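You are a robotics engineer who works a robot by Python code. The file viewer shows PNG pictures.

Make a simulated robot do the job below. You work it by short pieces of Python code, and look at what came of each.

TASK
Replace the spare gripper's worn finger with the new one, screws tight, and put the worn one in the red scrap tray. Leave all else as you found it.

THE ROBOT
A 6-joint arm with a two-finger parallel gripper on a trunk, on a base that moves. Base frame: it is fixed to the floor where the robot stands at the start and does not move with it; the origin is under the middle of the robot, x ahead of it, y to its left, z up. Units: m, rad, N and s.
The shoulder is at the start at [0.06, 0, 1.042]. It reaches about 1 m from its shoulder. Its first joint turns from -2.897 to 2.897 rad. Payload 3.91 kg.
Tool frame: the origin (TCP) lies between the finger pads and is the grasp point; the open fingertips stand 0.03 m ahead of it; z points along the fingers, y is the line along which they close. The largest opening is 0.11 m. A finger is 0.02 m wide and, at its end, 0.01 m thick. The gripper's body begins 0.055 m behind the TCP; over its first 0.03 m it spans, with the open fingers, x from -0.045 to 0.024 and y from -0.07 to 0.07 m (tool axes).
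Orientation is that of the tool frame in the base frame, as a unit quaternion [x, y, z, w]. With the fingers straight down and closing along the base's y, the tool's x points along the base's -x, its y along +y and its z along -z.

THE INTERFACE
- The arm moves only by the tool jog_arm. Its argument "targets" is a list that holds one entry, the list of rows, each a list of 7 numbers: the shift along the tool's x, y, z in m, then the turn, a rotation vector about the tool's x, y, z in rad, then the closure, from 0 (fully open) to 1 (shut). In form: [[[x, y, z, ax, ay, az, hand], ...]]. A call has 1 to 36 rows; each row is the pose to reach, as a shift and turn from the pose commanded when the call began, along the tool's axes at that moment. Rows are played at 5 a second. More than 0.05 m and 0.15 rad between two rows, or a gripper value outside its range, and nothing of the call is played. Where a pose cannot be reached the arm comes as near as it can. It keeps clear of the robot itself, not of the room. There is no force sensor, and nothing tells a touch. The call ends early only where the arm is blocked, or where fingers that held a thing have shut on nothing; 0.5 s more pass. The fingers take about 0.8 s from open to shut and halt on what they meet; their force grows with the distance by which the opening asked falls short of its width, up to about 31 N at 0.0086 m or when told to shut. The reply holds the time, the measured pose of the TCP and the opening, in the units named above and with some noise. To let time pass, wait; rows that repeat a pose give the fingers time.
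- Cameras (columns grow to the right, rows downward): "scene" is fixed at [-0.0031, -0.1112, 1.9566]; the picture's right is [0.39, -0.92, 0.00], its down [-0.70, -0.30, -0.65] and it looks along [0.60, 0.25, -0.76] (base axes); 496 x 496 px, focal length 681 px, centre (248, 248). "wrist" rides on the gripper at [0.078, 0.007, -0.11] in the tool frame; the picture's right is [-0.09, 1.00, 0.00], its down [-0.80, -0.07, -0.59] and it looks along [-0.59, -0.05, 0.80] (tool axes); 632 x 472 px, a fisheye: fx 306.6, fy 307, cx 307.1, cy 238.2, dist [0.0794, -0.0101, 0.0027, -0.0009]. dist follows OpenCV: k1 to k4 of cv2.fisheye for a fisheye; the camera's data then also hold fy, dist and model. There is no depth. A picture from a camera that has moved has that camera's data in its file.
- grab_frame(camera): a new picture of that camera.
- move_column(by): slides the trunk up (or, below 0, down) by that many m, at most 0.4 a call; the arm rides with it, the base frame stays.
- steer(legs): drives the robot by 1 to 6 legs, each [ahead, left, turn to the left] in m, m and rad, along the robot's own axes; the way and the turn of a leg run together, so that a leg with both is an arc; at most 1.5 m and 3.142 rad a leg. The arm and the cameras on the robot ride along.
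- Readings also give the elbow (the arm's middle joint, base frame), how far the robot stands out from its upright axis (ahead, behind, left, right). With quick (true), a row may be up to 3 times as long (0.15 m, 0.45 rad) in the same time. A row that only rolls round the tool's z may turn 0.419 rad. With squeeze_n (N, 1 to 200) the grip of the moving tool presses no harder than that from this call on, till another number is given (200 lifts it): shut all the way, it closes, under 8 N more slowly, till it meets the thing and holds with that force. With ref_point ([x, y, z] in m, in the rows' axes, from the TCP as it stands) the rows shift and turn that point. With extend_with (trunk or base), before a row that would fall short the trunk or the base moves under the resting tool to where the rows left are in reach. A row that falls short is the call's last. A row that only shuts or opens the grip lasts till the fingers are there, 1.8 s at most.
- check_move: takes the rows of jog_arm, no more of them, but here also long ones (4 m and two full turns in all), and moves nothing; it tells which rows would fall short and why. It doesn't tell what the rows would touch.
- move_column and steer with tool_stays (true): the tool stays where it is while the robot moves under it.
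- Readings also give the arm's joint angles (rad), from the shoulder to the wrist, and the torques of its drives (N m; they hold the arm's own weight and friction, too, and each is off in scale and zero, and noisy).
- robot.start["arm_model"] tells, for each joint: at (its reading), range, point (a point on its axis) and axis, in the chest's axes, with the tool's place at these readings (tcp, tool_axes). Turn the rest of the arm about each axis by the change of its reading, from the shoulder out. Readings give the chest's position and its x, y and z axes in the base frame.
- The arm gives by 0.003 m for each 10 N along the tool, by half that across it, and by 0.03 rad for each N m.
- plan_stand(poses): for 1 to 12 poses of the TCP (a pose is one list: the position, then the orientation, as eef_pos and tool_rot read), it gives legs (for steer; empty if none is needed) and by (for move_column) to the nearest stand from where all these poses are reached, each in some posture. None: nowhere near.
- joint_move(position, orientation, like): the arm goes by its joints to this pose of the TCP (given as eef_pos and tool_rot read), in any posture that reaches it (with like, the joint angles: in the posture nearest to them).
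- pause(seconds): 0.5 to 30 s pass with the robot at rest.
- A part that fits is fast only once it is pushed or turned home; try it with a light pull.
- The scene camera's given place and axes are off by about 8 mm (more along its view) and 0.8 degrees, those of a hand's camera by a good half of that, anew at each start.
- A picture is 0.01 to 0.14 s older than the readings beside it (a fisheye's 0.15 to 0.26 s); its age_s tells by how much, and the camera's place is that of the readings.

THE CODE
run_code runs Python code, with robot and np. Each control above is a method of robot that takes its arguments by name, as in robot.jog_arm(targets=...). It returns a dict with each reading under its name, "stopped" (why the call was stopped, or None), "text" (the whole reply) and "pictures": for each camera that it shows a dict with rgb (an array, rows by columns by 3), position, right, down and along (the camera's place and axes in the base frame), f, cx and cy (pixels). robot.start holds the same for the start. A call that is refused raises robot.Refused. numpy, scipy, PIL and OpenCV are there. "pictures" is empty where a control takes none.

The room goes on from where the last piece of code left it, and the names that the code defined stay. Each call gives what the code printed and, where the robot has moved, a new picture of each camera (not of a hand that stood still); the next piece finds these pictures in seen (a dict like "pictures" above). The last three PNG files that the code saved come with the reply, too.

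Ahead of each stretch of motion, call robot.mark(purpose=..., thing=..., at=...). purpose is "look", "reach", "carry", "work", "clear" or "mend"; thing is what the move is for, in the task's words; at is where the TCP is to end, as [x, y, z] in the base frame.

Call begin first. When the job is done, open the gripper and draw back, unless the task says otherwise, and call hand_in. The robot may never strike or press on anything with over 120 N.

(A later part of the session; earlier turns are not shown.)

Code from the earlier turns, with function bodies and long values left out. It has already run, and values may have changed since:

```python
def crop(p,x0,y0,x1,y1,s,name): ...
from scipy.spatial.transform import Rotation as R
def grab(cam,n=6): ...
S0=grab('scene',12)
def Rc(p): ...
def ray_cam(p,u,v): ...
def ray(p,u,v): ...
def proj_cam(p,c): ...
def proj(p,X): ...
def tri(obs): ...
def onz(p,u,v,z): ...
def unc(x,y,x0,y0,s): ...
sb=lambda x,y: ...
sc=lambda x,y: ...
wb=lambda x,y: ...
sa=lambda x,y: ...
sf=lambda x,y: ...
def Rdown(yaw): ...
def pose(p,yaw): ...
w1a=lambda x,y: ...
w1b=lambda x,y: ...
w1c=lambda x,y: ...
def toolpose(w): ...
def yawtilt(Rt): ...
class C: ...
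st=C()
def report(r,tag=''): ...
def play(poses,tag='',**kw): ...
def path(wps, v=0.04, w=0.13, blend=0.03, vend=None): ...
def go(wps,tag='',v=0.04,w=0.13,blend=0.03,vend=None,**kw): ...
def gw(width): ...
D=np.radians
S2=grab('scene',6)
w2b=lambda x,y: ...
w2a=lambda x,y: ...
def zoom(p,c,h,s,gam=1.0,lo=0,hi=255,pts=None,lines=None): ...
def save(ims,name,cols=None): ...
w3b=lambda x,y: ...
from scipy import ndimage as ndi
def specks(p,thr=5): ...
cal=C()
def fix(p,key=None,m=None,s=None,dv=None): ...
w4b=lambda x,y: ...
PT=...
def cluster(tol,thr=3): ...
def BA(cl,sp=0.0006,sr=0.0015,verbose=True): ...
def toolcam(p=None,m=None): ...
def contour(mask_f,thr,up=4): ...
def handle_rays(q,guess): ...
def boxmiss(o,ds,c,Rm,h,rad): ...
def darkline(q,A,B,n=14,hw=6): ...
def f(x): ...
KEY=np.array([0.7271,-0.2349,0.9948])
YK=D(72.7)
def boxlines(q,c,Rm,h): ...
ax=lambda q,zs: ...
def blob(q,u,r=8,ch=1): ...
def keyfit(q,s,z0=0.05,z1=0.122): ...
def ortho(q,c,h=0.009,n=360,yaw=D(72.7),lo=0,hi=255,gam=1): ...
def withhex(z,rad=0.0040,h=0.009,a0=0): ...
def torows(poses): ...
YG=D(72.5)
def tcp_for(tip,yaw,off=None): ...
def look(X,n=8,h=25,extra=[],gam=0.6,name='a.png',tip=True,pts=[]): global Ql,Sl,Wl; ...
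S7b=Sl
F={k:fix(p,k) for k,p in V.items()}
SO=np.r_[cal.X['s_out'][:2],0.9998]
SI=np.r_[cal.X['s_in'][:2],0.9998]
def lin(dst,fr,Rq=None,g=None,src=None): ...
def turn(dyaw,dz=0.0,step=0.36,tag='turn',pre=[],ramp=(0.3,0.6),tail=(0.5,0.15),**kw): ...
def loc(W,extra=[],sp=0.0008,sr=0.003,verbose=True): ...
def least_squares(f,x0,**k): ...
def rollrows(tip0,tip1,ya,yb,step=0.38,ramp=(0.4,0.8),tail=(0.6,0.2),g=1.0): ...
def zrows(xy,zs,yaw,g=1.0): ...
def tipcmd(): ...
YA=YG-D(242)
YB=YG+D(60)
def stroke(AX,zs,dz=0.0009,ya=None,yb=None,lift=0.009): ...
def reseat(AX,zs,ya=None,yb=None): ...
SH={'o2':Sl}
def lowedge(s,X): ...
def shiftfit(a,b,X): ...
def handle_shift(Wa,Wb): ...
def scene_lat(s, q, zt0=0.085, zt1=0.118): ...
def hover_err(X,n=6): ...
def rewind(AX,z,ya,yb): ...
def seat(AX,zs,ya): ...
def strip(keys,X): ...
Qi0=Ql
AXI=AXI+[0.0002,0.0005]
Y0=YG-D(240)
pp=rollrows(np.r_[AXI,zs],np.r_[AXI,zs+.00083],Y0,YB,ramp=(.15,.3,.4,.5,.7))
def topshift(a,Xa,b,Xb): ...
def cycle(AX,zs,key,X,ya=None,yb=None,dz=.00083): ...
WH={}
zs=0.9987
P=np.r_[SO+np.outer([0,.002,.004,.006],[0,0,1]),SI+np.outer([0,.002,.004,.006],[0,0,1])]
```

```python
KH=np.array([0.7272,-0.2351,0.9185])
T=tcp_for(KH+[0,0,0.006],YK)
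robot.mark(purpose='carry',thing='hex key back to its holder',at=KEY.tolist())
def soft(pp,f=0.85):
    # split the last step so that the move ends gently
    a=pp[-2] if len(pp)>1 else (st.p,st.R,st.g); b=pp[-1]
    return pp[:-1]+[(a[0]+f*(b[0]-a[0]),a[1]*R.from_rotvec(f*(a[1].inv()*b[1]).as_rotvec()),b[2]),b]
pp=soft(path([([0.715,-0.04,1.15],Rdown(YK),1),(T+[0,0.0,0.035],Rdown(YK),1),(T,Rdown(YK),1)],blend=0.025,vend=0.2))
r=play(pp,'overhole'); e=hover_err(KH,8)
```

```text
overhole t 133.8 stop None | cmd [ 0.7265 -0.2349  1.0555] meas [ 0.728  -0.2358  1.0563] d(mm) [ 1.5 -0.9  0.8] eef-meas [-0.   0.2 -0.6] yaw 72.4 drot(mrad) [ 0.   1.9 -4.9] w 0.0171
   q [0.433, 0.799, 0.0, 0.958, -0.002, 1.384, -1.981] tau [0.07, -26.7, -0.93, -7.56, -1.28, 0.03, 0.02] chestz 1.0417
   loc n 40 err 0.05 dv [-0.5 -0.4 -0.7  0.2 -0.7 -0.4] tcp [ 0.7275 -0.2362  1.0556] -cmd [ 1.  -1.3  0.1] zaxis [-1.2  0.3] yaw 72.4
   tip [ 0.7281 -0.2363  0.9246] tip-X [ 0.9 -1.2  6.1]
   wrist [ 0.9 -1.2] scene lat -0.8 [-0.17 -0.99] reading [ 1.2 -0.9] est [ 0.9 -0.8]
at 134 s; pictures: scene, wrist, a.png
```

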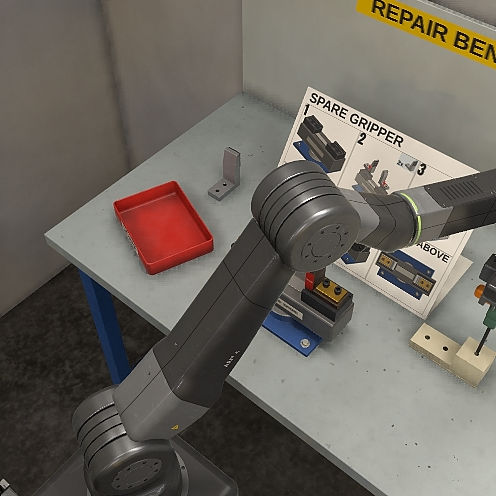

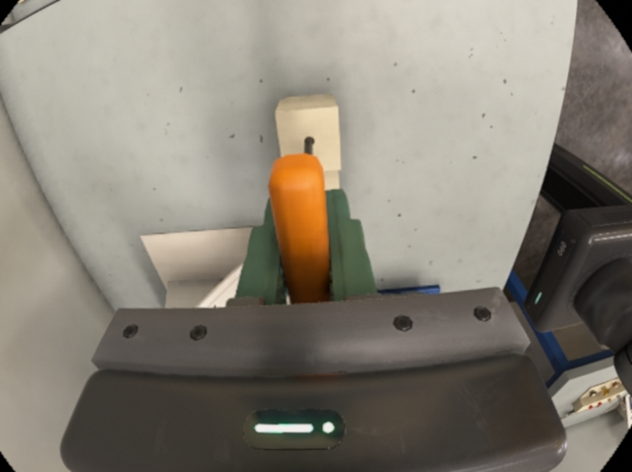

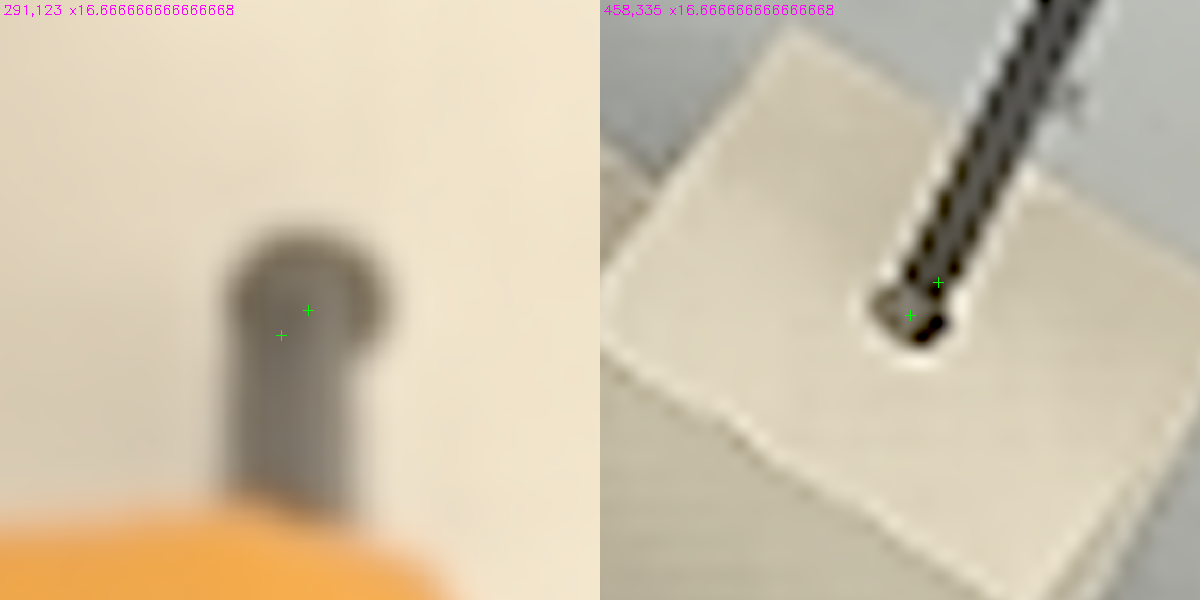

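```python
p0=st.p+[-0.0006,0.0006,0]
r=play([(p0+[0,0,-d],st.R,1) for d in(0.002,0.005,0.008,0.0105)],'start')
assert st.mp[2]-st.p[2]<0.0025,'not in'
r=play(lin(np.r_[p0[:2],0.9950],[.12,.32,.55,.76,.92,1]),'down')
W=grab('wrist',4); q=loc(W)
```

```text
start t 135.0 stop None | cmd [ 0.7259 -0.2343  1.045 ] meas [ 0.7252 -0.2346  1.0443] d(mm) [-0.7 -0.3 -0.7] eef-meas [ 1.4  0.6 -0.3] yaw 72.4 drot(mrad) [-1.3 -5.1 -4.9] w 0.0171
   q [0.435, 0.799, 0.0, 0.988, 0.002, 1.346, -1.983] tau [0.14, -26.49, -0.75, -6.78, -1.51, 0.46, 0.1] chestz 1.0417
down t 136.5 stop None | cmd [ 0.7259 -0.2343  0.995 ] meas [ 0.7255 -0.2359  0.9963] d(mm) [-0.4 -1.6  1.3] eef-meas [ 0.4  2.  -0.5] yaw 72.4 drot(mrad) [-3.1 -2.8 -4.5] w 0.0171
   q [0.433, 0.846, 0.0, 1.049, 0.0, 1.237, -1.981] tau [0.42, -25.92, -1.07, -5.64, -1.23, 0.75, 0.02] chestz 1.0417
   loc n 35 err 0.06 dv [ 0.2  1.4  1.2  0.3 -1.1 -0.1] tcp [ 0.7257 -0.2345  0.9975] -cmd [-0.2 -0.2  2.5] zaxis [ 3.8 -2.8] yaw 72.4
at 136 s; pictures: scene, wrist
```

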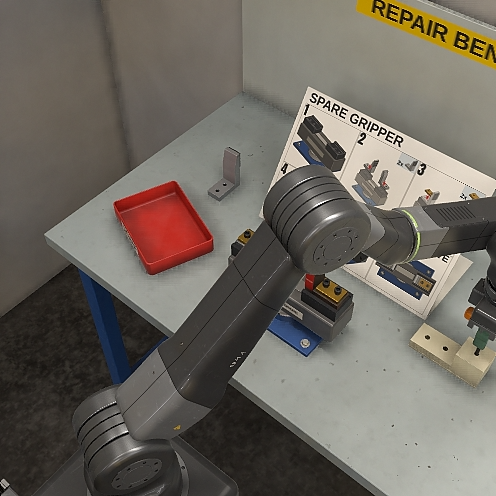

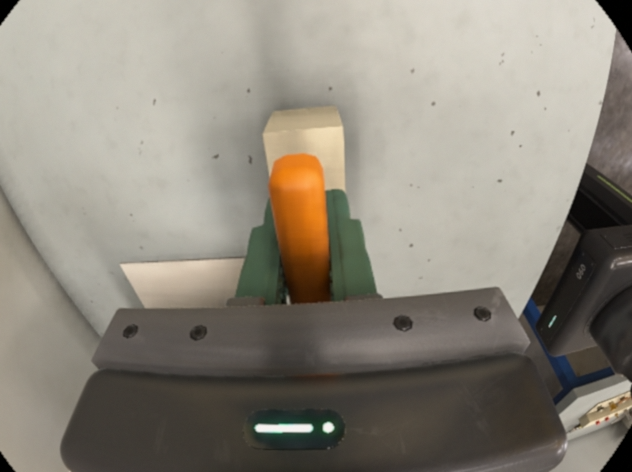

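```python
M=(SO+SI)/2; uu=cal.X['sL_out']-SO; YG2=np.arctan2(uu[1],uu[0]); print(np.degrees(YG2),np.linalg.norm(SI-SO),M)
u_=np.array([np.cos(YG),np.sin(YG),0]); n_=np.array([np.sin(YG),-np.cos(YG),0])
def G(a,b,z): return np.r_[M[:2],0]+a*u_+b*n_+[0,0,z]
def toG(X): d=X-np.r_[M[:2],0]; return np.round(np.array([d@u_,d@n_,d[2]])*1e3,1)
def rect(q,a0,a1,b,z): return proj(q,np.concatenate([np.linspace(G(*s,z),G(*e,z),6) for s,e in[((a0,-b),(a1,-b)),((a1,-b),(a1,b)),((a1,b),(a0,b)),((a0,b),(a0,-b))]]))
def ov(q,h,gam=.6,c=None): return zoom(q,proj(q,G(0,0,.99) if c is None else c),h,360/h,gam,lines=[rect(q,-.024,.024,.0148,.9928),rect(q,-.024,.024,.0148,.988)])
save([ov(F['W2'],45),ov(F['W3'],60),ov(Qi0,45),ov(F['S'],30)],'a.png',2)
save([zoom(F['W3'],proj(F['W3'],G(-.02,0,.985)),40,9,.55),zoom(F['S'],proj(F['S'],G(-.015,-.005,.985)),20,18,.55),zoom(F['W1'],proj(F['W1'],cal.X['sL_out']+[0,.02,-.02]),30,12,.55),zoom(F['W0'],proj(F['W0'],G(-.02,-.02,.985)),20,18,.55)],'b.png',2)
```

```text
72.55436855584354 0.02484000173896652 [0.7078 0.0336 0.9998]
at 136 s; pictures: a.png, b.png
```

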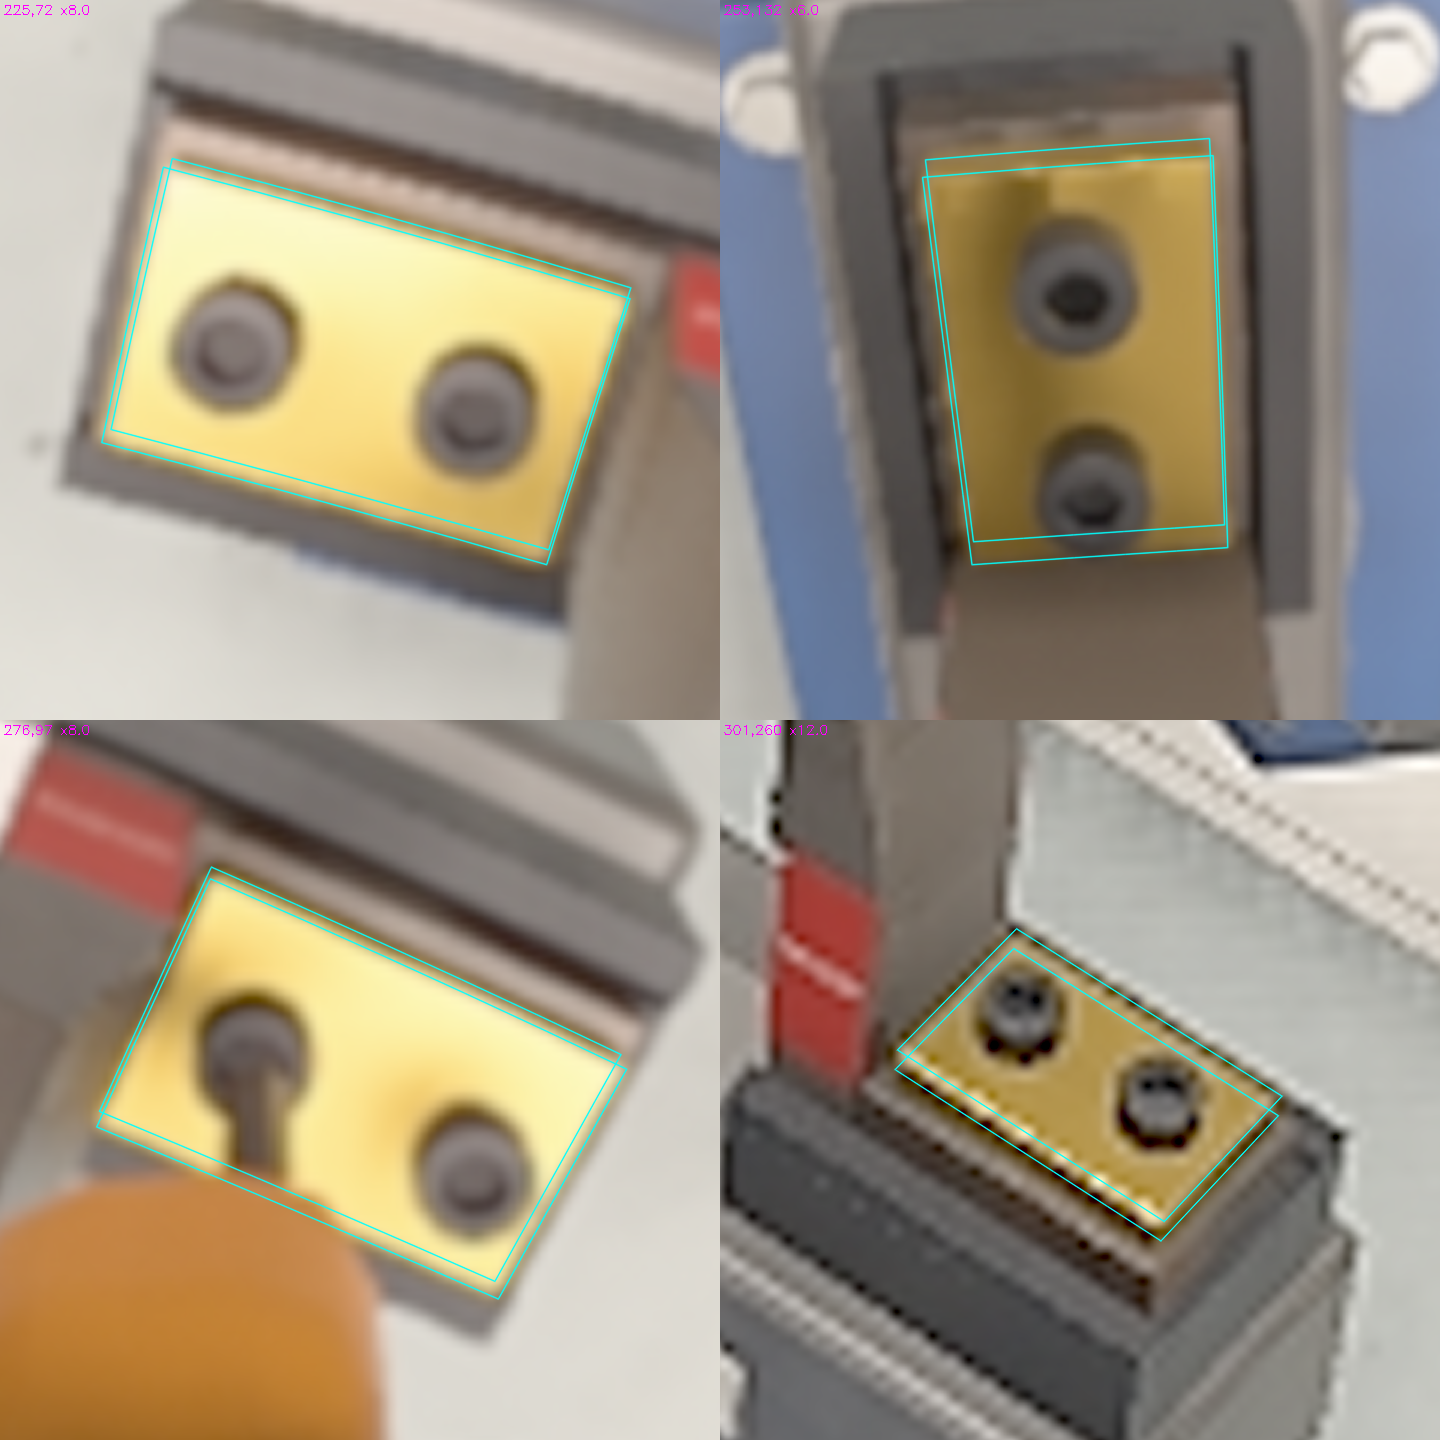

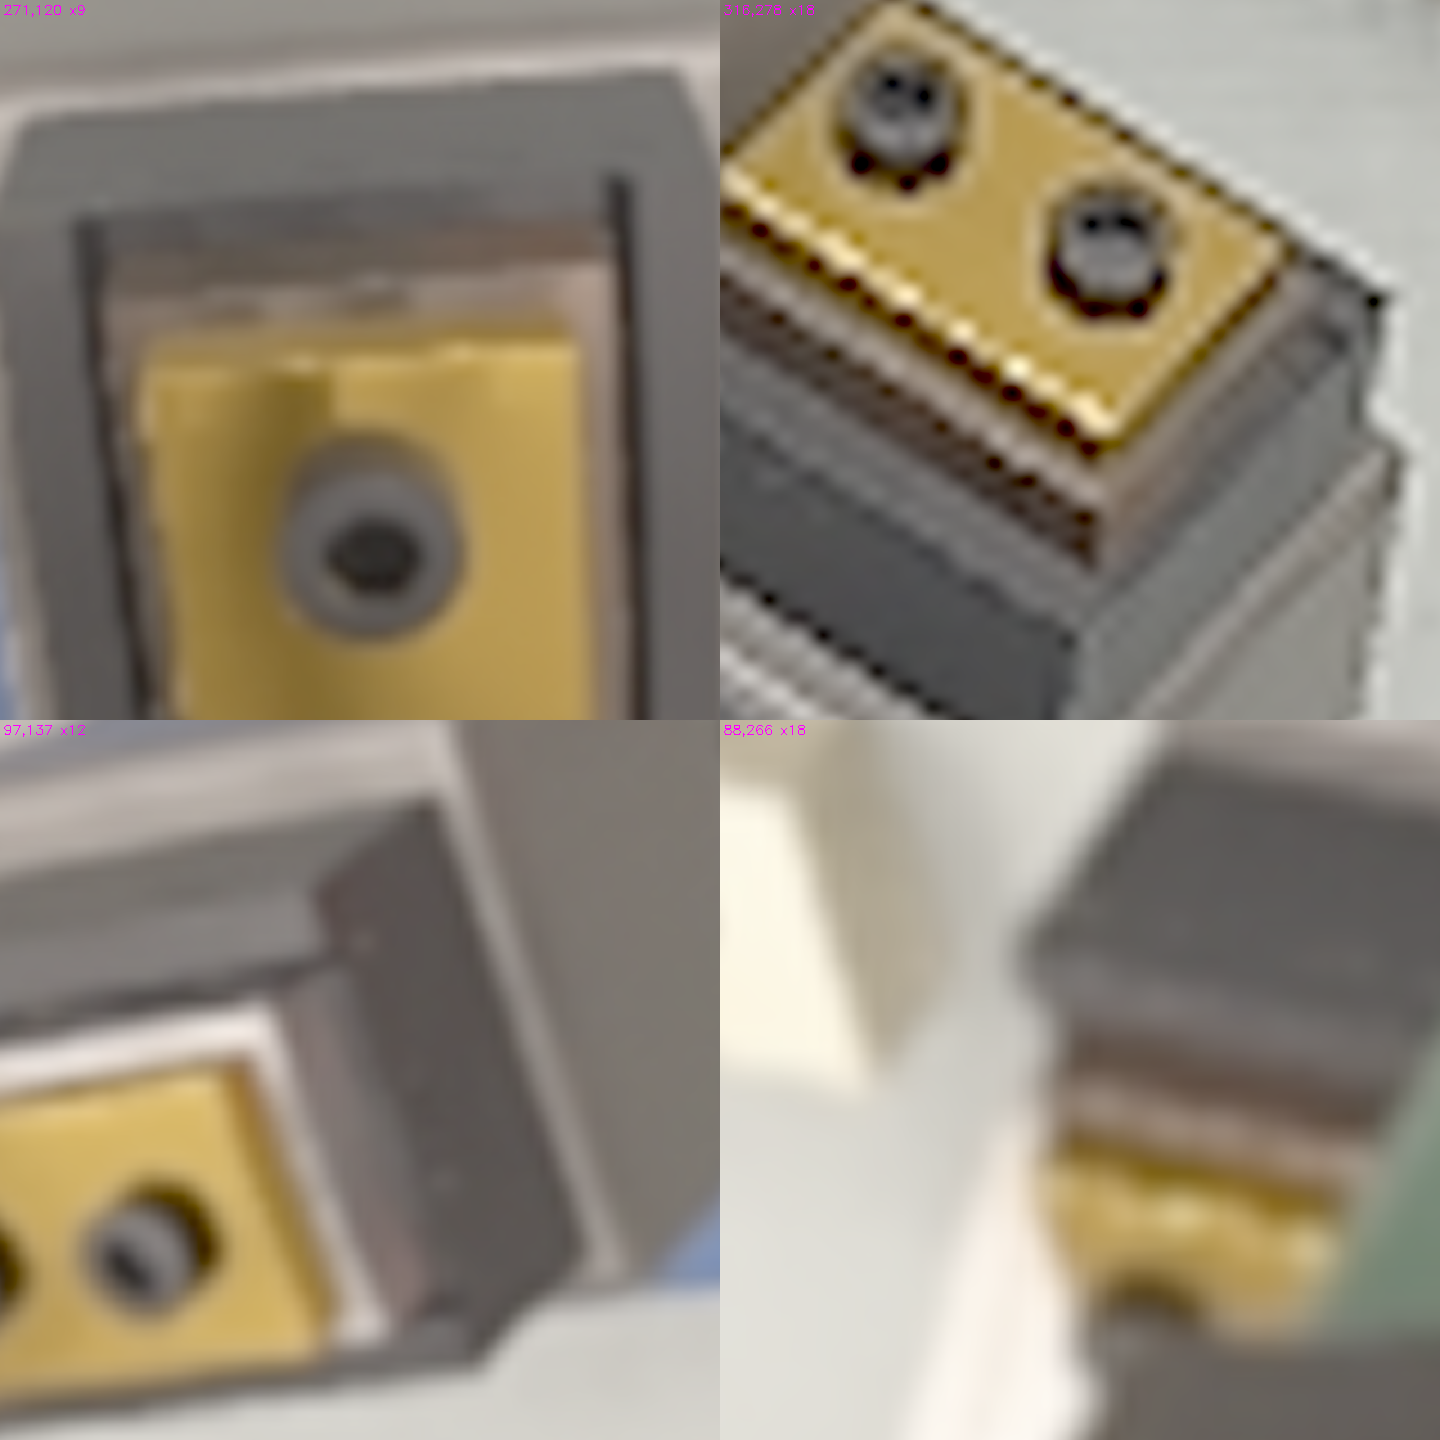

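```python
print('foot top',toG(tri([(F['S'],unc(380,505,315,276,18)),(F['W3'],unc(612,262,271,120,9)),(F['W2'],unc(170,112,225,72,8))])[0]))
print('ridge',toG(tri([(F['S'],unc(358,640,315,276,18)),(F['W2'],unc(160,22,225,72,8)),(F['W0'],unc(295,235,88,266,18))])[0]))
print('ridge far',toG(tri([(F['S'],unc(672,298,315,276,18)),(F['W2'],unc(58,486,225,72,8)),(Qi0,unc(705,232,276,97,8))])[0]))
robot.mark(purpose='clear',thing='hex key',at=(st.p+u_*0.07+[0,0,0.05]).tolist())
r=play([(st.p,st.R,gw(0.042))],'release')
T=G(0,0,1.028)
robot.mark(purpose='reach',thing='clamp plate with its two screws',at=G(0,0,1.019).tolist())
pp=soft(path([(st.p+u_*0.07+[0,0,0.06],Rdown(YG),gw(0.042)),(G(-0.05,0,1.05),Rdown(YG),gw(0.042)),(T,Rdown(YG),gw(0.042))],blend=0.025,vend=0.2))
r=play(pp,'overplate')
look(G(0,0,.9928),12,h=60,tip=False); Qp=Ql
save([ov(Ql,70),zoom(Sl,(440,330),56,720/112)],'a.png')
```

```text
foot top [-25.1 -18.4 987.5]
ridge [-28.5 -26.8 979.1]
ridge far [-28.6  26.3 980.2]
release t 137.2 stop None | cmd [ 0.7259 -0.2343  0.995 ] meas [ 0.7244 -0.2364  0.9953] d(mm) [-1.5 -2.1  0.3] eef-meas [ 1.8  1.5 -1.3] yaw 72.4 drot(mrad) [-2.9 -2.6 -4.7] w 0.0422
   q [0.435, 0.846, 0.0, 1.051, 0.0, 1.237, -1.983] tau [-0.77, -26.17, -0.96, -7.34, -1.32, 0.04, 0.1] chestz 1.0417
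overplate t 140.4 stop None | cmd [0.7078 0.0336 1.028 ] meas [0.7062 0.0323 1.0294] d(mm) [-1.6 -1.4  1.4] eef-meas [ 0.2  1.2 -1.8] yaw 72.4 drot(mrad) [-1.6  0.2 -1. ] w 0.0422
   q [0.003, 0.461, 0.0, 1.609, -0.002, 1.066, -1.552] tau [-0.17, -17.36, -0.95, -6.29, -1.15, -0.08, 0.02] chestz 1.0422
   loc n 6 err 0.06 dv [ 0.7 -0.  -0.7 -0.1 -1.6  0.6] tcp [0.7069 0.0323 1.0287] -cmd [-0.8 -1.4  0.7] zaxis [ 1.4 -1.7] yaw 72.5
at 140 s; pictures: scene, wrist, a.png
```

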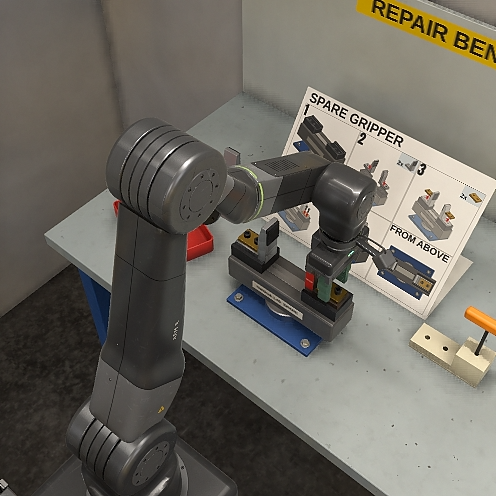

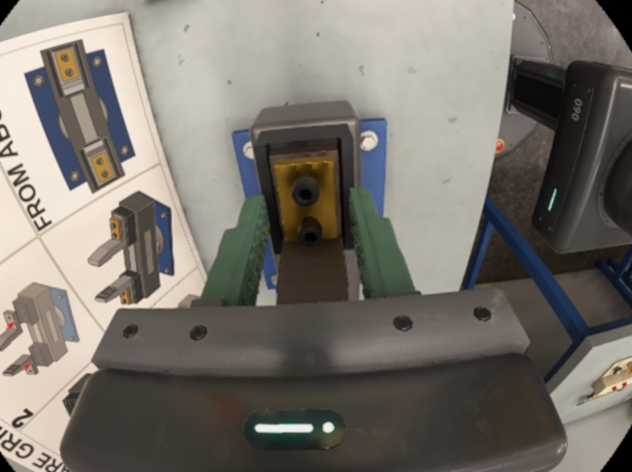

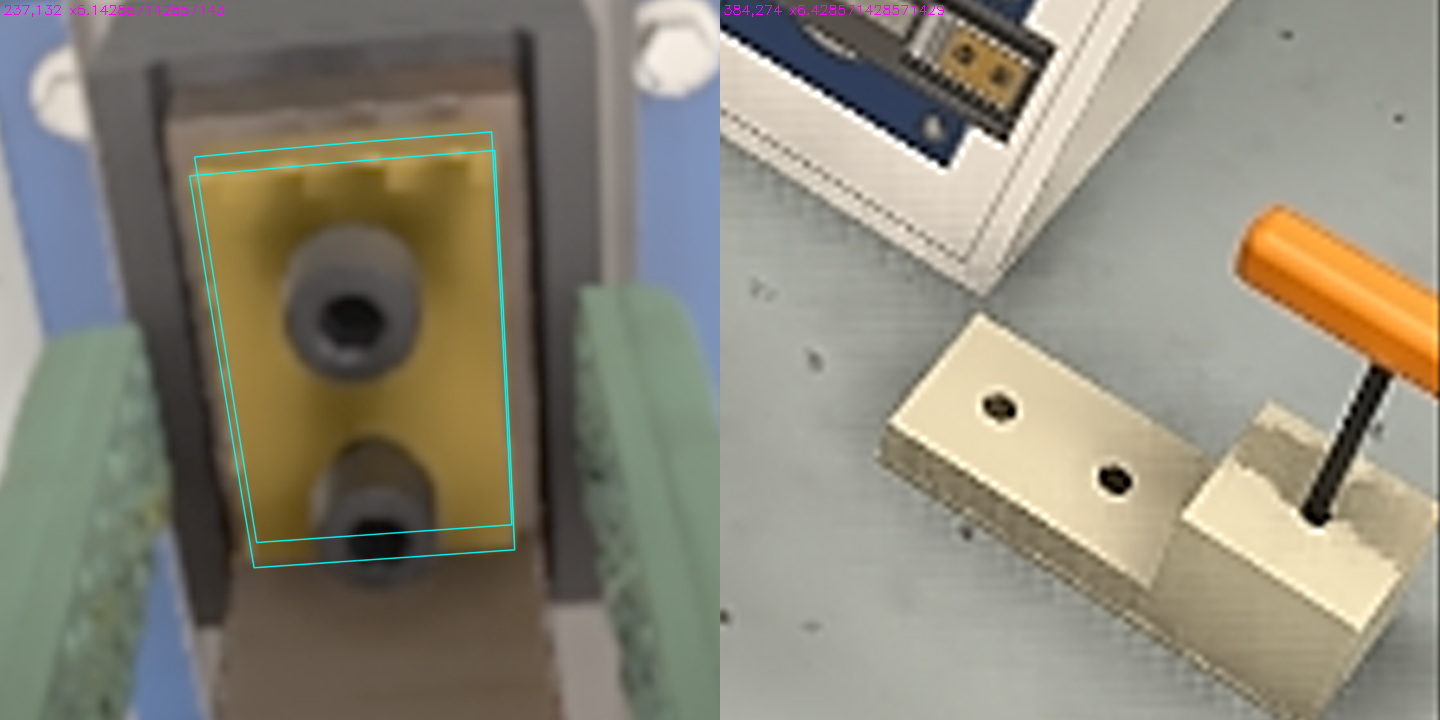

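```python
T=G(0,0,1.0181)+[0.0009,0.0011,0]
r=play(lin(T,[.4,.75,.95,1],g=gw(0.036)),'atplate')
W=grab('wrist',4); q=loc(W)
assert abs(st.mp[2]-1.0187)<0.0013
r=play([(st.p,st.R,1.0)],'grip',squeeze_n=22)
look(G(0,0,.9928),8,h=60,tip=False)
save([ov(Ql,70),ov(Sl,30)],'a.png')
```

```text
atplate t 141.3 stop None | cmd [0.7087 0.0347 1.0181] meas [0.7074 0.0329 1.0189] d(mm) [-1.2 -1.8  0.8] eef-meas [ 1.4  2.  -0.3] yaw 72.4 drot(mrad) [-3.2  0.2 -1.5] w 0.0364
   q [0.0, 0.476, 0.0, 1.62, -0.002, 1.042, -1.546] tau [-0.55, -17.64, -1.12, -5.98, -1.19, -0.08, 0.11] chestz 1.0422
   loc n 6 err 0.06 dv [0.3 0.1 1.5 1.  0.1 1.1] tcp [0.7077 0.033  1.0204] -cmd [-0.9 -1.7  2.3] zaxis [-0.3 -2.2] yaw 72.5
grip t 142.6 stop None | cmd [0.7087 0.0347 1.0181] meas [0.7091 0.0338 1.0179] d(mm) [ 0.4 -0.9 -0.2] eef-meas [-0.4  1.6 -0.7] yaw 72.4 drot(mrad) [-1.2  2.  -1.1] w 0.0297
   q [0.0, 0.48, 0.0, 1.614, -0.002, 1.045, -1.548] tau [-0.41, -17.78, -0.99, -6.24, -1.19, -0.12, 0.07] chestz 1.0422
   loc n 7 err 0.06 dv [-0.1 -0.6  0.3 -0.9  0.3  1.4] tcp [0.709  0.0333 1.0181] -cmd [ 0.4 -1.5  0. ] zaxis [-2.2 -2. ] yaw 72.5
at 143 s; pictures: scene, wrist, a.png
```

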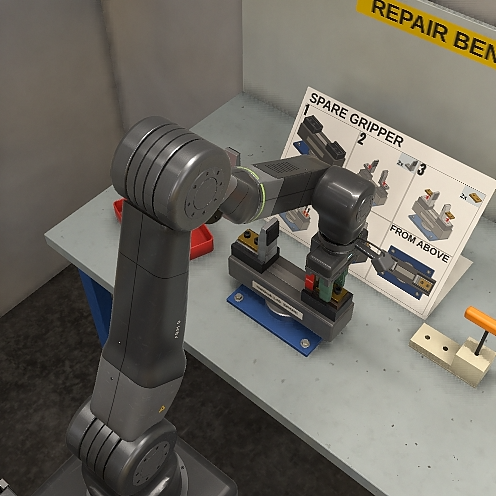

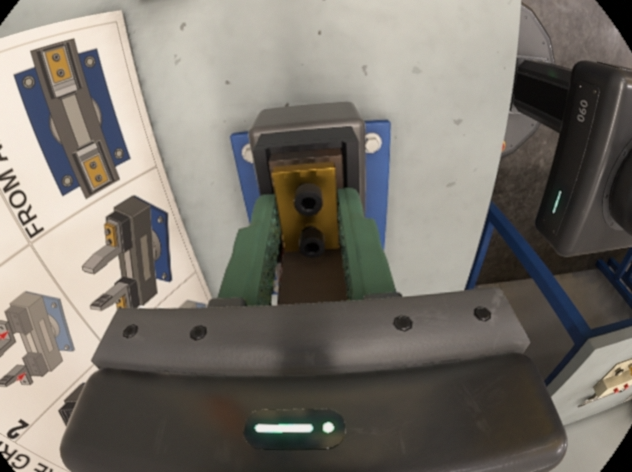

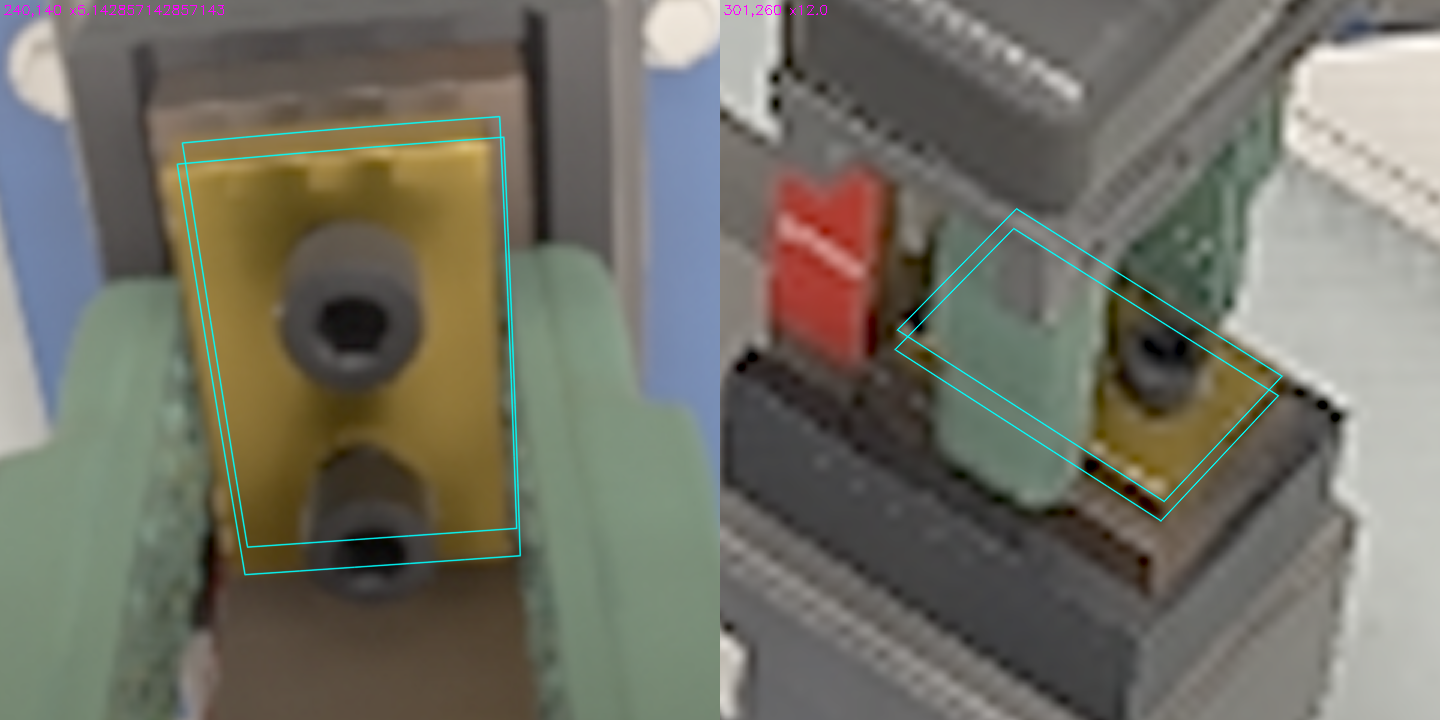

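```python
p0=st.p-n_*0.0011
robot.mark(purpose='carry',thing='clamp plate with its two screws',at=(p0+[0,0,0.035]).tolist())
r=play([(p0+[0,0,d],st.R,1) for d in(0.001,0.003,0.0055,0.0075,0.008)],'lift8')
look(G(0,0,.9928),8,h=60,tip=False)
def ovp(q,h,dz,gam=.6): return zoom(q,proj(q,G(0,0,.99+dz/2)),h,360/h,gam,lines=[rect(q,-.024,.024,.0148,.9928+dz)],pts=proj(q,np.array([SO,SI])+[0,0,dz]))
save([ovp(Ql,70,.008),ovp(Sl,30,.008)],'a.png')
```

```text
lift8 t 143.8 stop None | cmd [0.7076 0.0351 1.0261] meas [0.7073 0.0352 1.0261] d(mm) [-0.3  0.2  0. ] eef-meas [ 0.1 -0.9 -2.4] yaw 72.3 drot(mrad) [-1.7  1.2 -2.6] w 0.0297
   q [0.002, 0.466, 0.0, 1.611, -0.002, 1.063, -1.548] tau [-0.06, -18.06, -0.97, -6.74, -1.26, 0.05, 0.01] chestz 1.0422
   loc n 7 err 0.07 dv [-0.2 -1.7 -2.  -1.7 -0.3  2.5] tcp [0.7071 0.0335 1.0241] -cmd [-0.5 -1.6 -2. ] zaxis [-0.9 -3.4] yaw 72.5
at 144 s; pictures: scene, wrist, a.png
```

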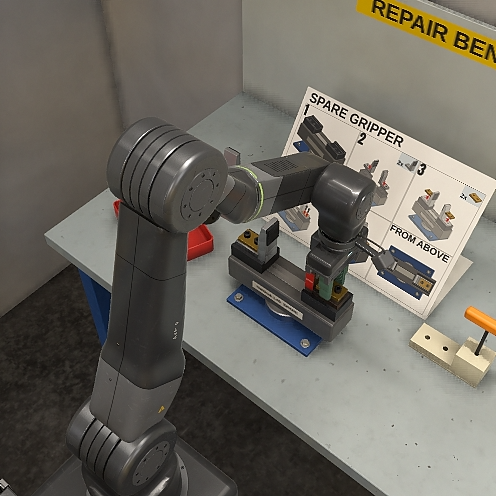

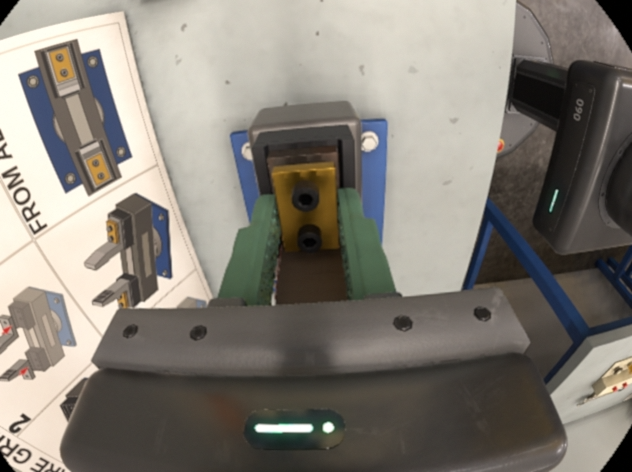

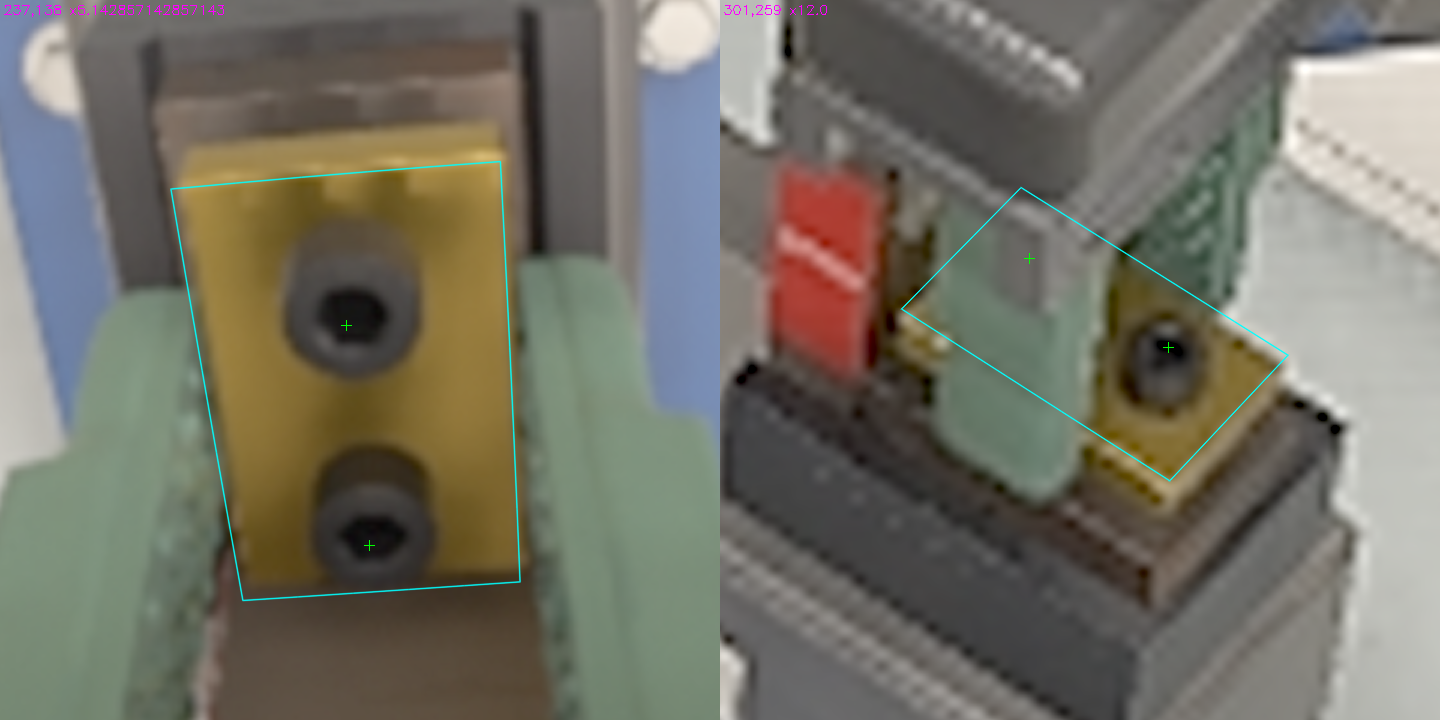

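```python
r=play(lin(p0-u_*0.0008+[0,0,0.036],[.1,.28,.5,.72,.9,.98,1]),'lift36')
look(G(0,0,.9928),12,h=60,tip=False); Qh=Ql; Sh=Sl
dz=st.mp[2]-1.018
save([ovp(Ql,80,dz),zoom(Sl,proj(Sl,G(0,0,1.005)),24,15,.6,pts=proj(Sl,np.array([G(a,0,.988+dz-d) for a in(-.0125,.0125) for d in(.01,.015,.02,.025)])))],'a.png')
```

```text
lift36 t 145.3 stop None | cmd [0.7074 0.0343 1.0541] meas [0.707  0.0326 1.0533] d(mm) [-0.4 -1.7 -0.8] eef-meas [-0.1  0.9  0.7] yaw 72.4 drot(mrad) [-2.7  2.  -2.2] w 0.0297
   q [0.005, 0.426, 0.0, 1.573, -0.002, 1.141, -1.552] tau [-0.01, -17.6, -0.96, -6.95, -1.28, 0.02, 0.03] chestz 1.0422
   loc n 7 err 0.08 dv [-0.3 -0.5 -1.  -0.2 -0.3  2. ] tcp [0.7067 0.0322 1.0523] -cmd [-0.7 -2.1 -1.8] zaxis [-1.7 -2.9] yaw 72.5
at 145 s; pictures: scene, wrist, a.png
```

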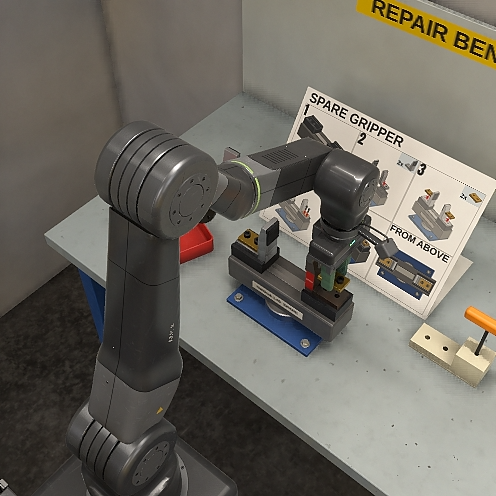

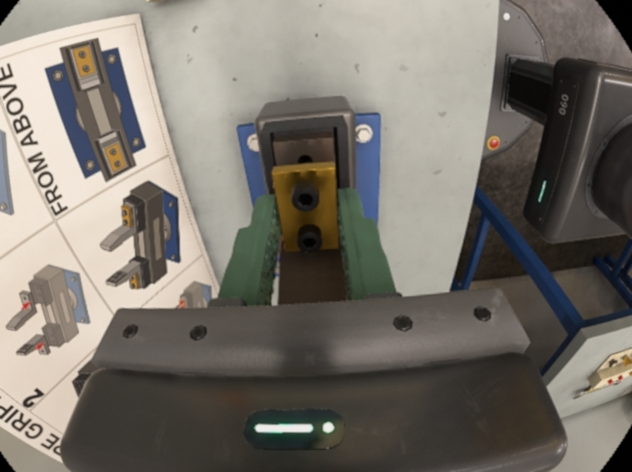

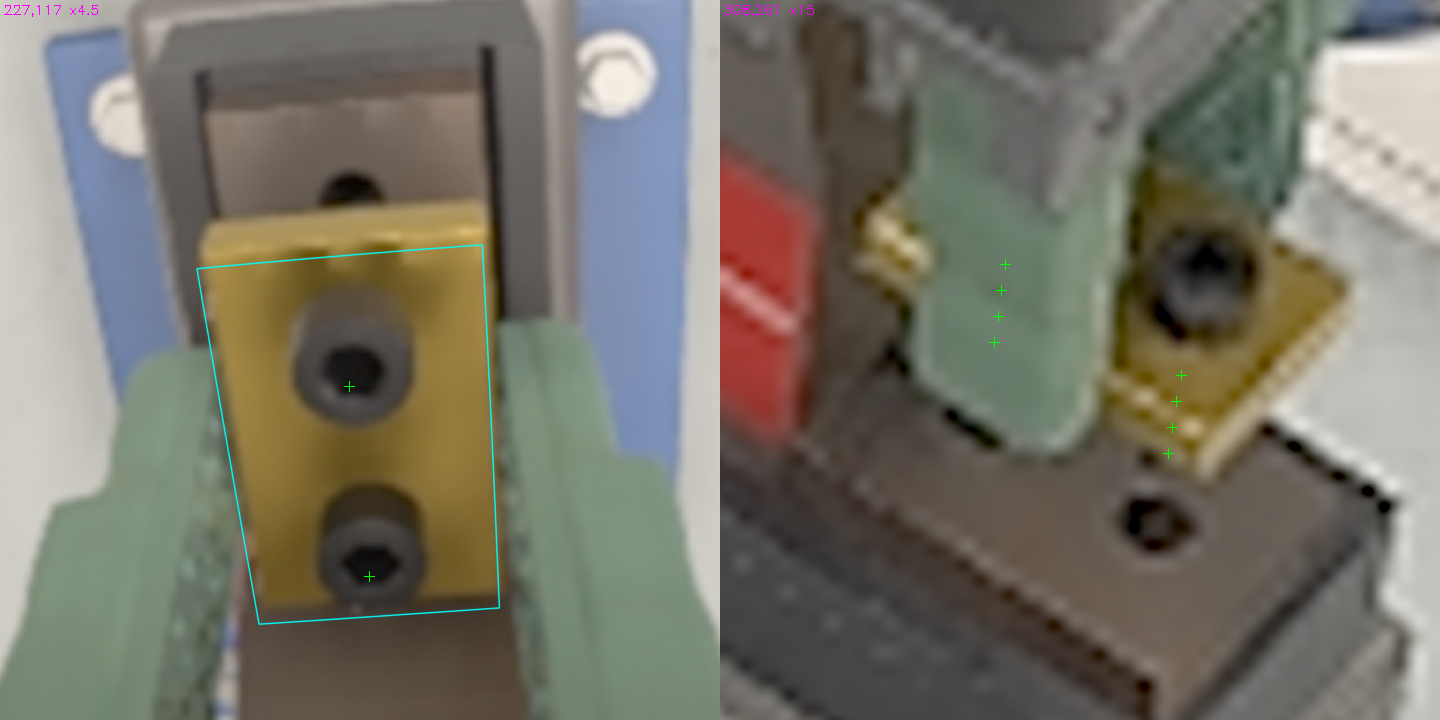

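```python
tc=toolcam(Qh)
def in_tool(u,v,z):
    o,d=ray(tc,u,v); return o+d*(z-o[2])/d[2]
HO=in_tool(*unc(353,367,227,117,4.5),0.0183); HI=in_tool(*unc(372,558,227,117,4.5),0.0183); print(HO,HI)
print('worn hole',toG(onz(Sh,*blob(Sh,unc(437,523,309,261,15),5)[0],0.9878)))
NF=(cal.X['nf_h1']+cal.X['nf_h2'])/2; NF[2]=0.8715; YN=D(-17.6)
T=NF+[0,0,0.03+0.112]
robot.mark(purpose='carry',thing='clamp plate with its screws onto the new finger',at=(NF+[0,0,0.03]).tolist())
pp=soft(path([(G(-0.006,0.004,1.135),Rdown(YG),1),(G(0.2,0.06,1.14),Rdown(D(25)),1),(np.r_[T[:2]-[.015,.012],1.08],Rdown(YN+D(3)),1),(T,Rdown(YN),1)],v=0.035,blend=0.03,vend=0.2))
print(len(pp),robot.check_move(targets=[torows(pp)])['text']); print([toG(p[0]) for p in pp[:8]])
r=play(pp,'overnew')
look(NF,12,h=50,tip=False,pts=[cal.X['nf_h1'],cal.X['nf_h2']],gam=.8); Qn1=Ql; Wn1=Wl
```

```text
[0.0123 0.     0.0183] [-0.0125 -0.0002  0.0183]
worn hole [-13.1  -1.9 987.8]
21 every row is in reach
[array([  -0.6,    0.2, 1067.7]), array([  -2.8,    1.7, 1094.8]), array([   0. ,    4.7, 1123.3]), array([  19.8,   11. , 1135.4]), array([  51. ,   19.5, 1136.4]), array([  82.4,   28. , 1137.1]), array([ 113.9,   36.6, 1137.9]), array([ 145.3,   45.1, 1138.7])]
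overnew t 150.4 stop None | cmd [0.9738 0.3717 1.0135] meas [0.9742 0.3708 1.0131] d(mm) [ 0.4 -0.9 -0.4] eef-meas [0.4 0.4 0.5] yaw -17.7 drot(mrad) [-1.6 -4.5 -1.2] w 0.0297
   q [-0.599, 0.991, 0.0, 0.723, -0.003, 1.424, 0.625] tau [-0.24, -30.6, -0.9, -7.74, -1.25, -0.03, 0.04] chestz 1.041
   loc n 1 err 0.05 dv [-0.3 -0.3 -0.3 -1.5  1.  13.5] tcp [0.9739 0.3704 1.0127] -cmd [ 0.1 -1.2 -0.8] zaxis [ 3.5 -3. ] yaw -16.9
at 150 s; pictures: scene, wrist, a.png
```

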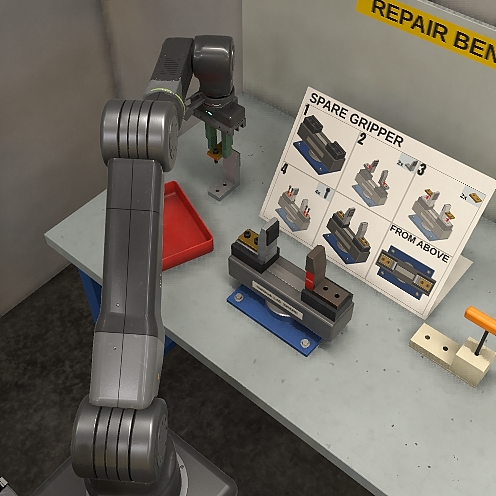

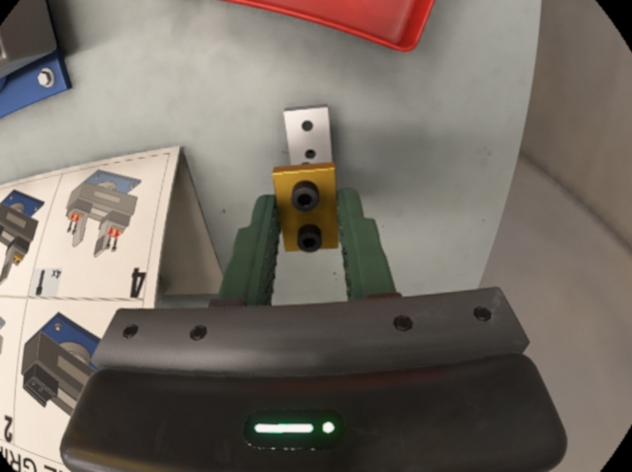

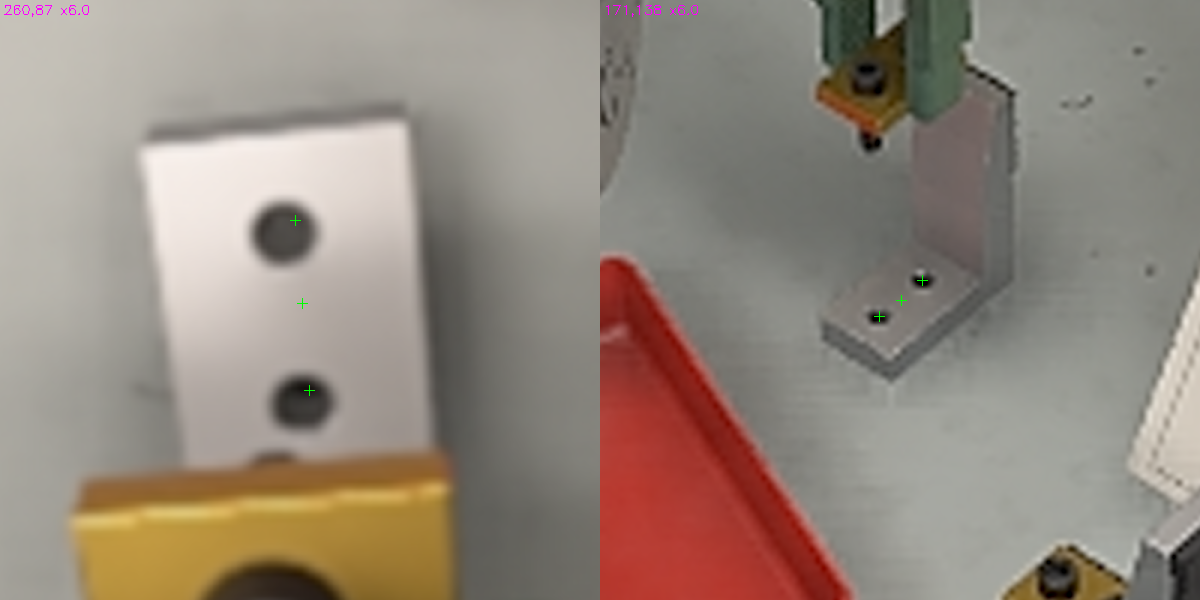

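```python
q=fix(Wn1); uo,do=blob(q,unc(283,233,260,87,6),9); ui,di=blob(q,unc(302,402,260,87,6),8); print(uo,do,ui,di)
for u,n in((uo,'nf_h1'),(ui,'nf_h2')):
    print(n,onz(q,*u,0.871),onz(Qn1,*u,0.871),tri([(q,u),(F['S'],PT[n]['S']),(F['W1'],PT[n]['W1'])]),onz(F['S'],*PT[n]['S'],0.871))
c1=onz(q,*unc(140,148,260,87,6),.871); c2=onz(q,*unc(408,120,260,87,6),.871); c3=onz(q,*unc(186,465,260,87,6),.871); c4=onz(q,*unc(432,450,260,87,6),.871)
ang=lambda d:np.degrees(np.arctan2(d[1],d[0]))
print(np.linalg.norm(c1-c2),ang(c3-c1),ang(c4-c2),ang(c2-c1)-90,ang(onz(q,*ui,.871)-onz(q,*uo,.871)))
Pt=np.array([q['tp']+q['tR']@np.r_[HO[:2],z] for z in(.0183,.045,.05,.055)])
save([zoom(q,(306,165),15,20,.8,pts=proj(q,Pt+q['tR']@[.003,0,0])),zoom(Sl,proj(Sl,Pt[1]),15,20,.8,pts=proj(Sl,Pt))],'a.png')
save(zoom(q,(160,150),160,3.5,pts=proj(q,np.r_[cal.specks,[cal.X['blueL']]])),'b.png')
```

```text
[306.9151 125.6218] 10.925484305920792 [309.8613 153.645 ] 9.75167054906017
nf_h1 [0.9644 0.3737 0.871 ] [0.9638 0.373  0.871 ] (array([0.9631, 0.3749, 0.8718]), [1.5, 1.3, 0.2]) [0.9628 0.3761 0.871 ]
nf_h2 [0.9881 0.3664 0.871 ] [0.9876 0.3661 0.871 ] (array([0.9864, 0.3676, 0.8728]), [1.3, 0.7, 0.7]) [0.9876 0.369  0.871 ]
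0.035803059050222075 -16.82764263331456 -17.10126507713191 -16.803989910692735 -17.166560608743016
at 150 s; pictures: a.png, b.png
```

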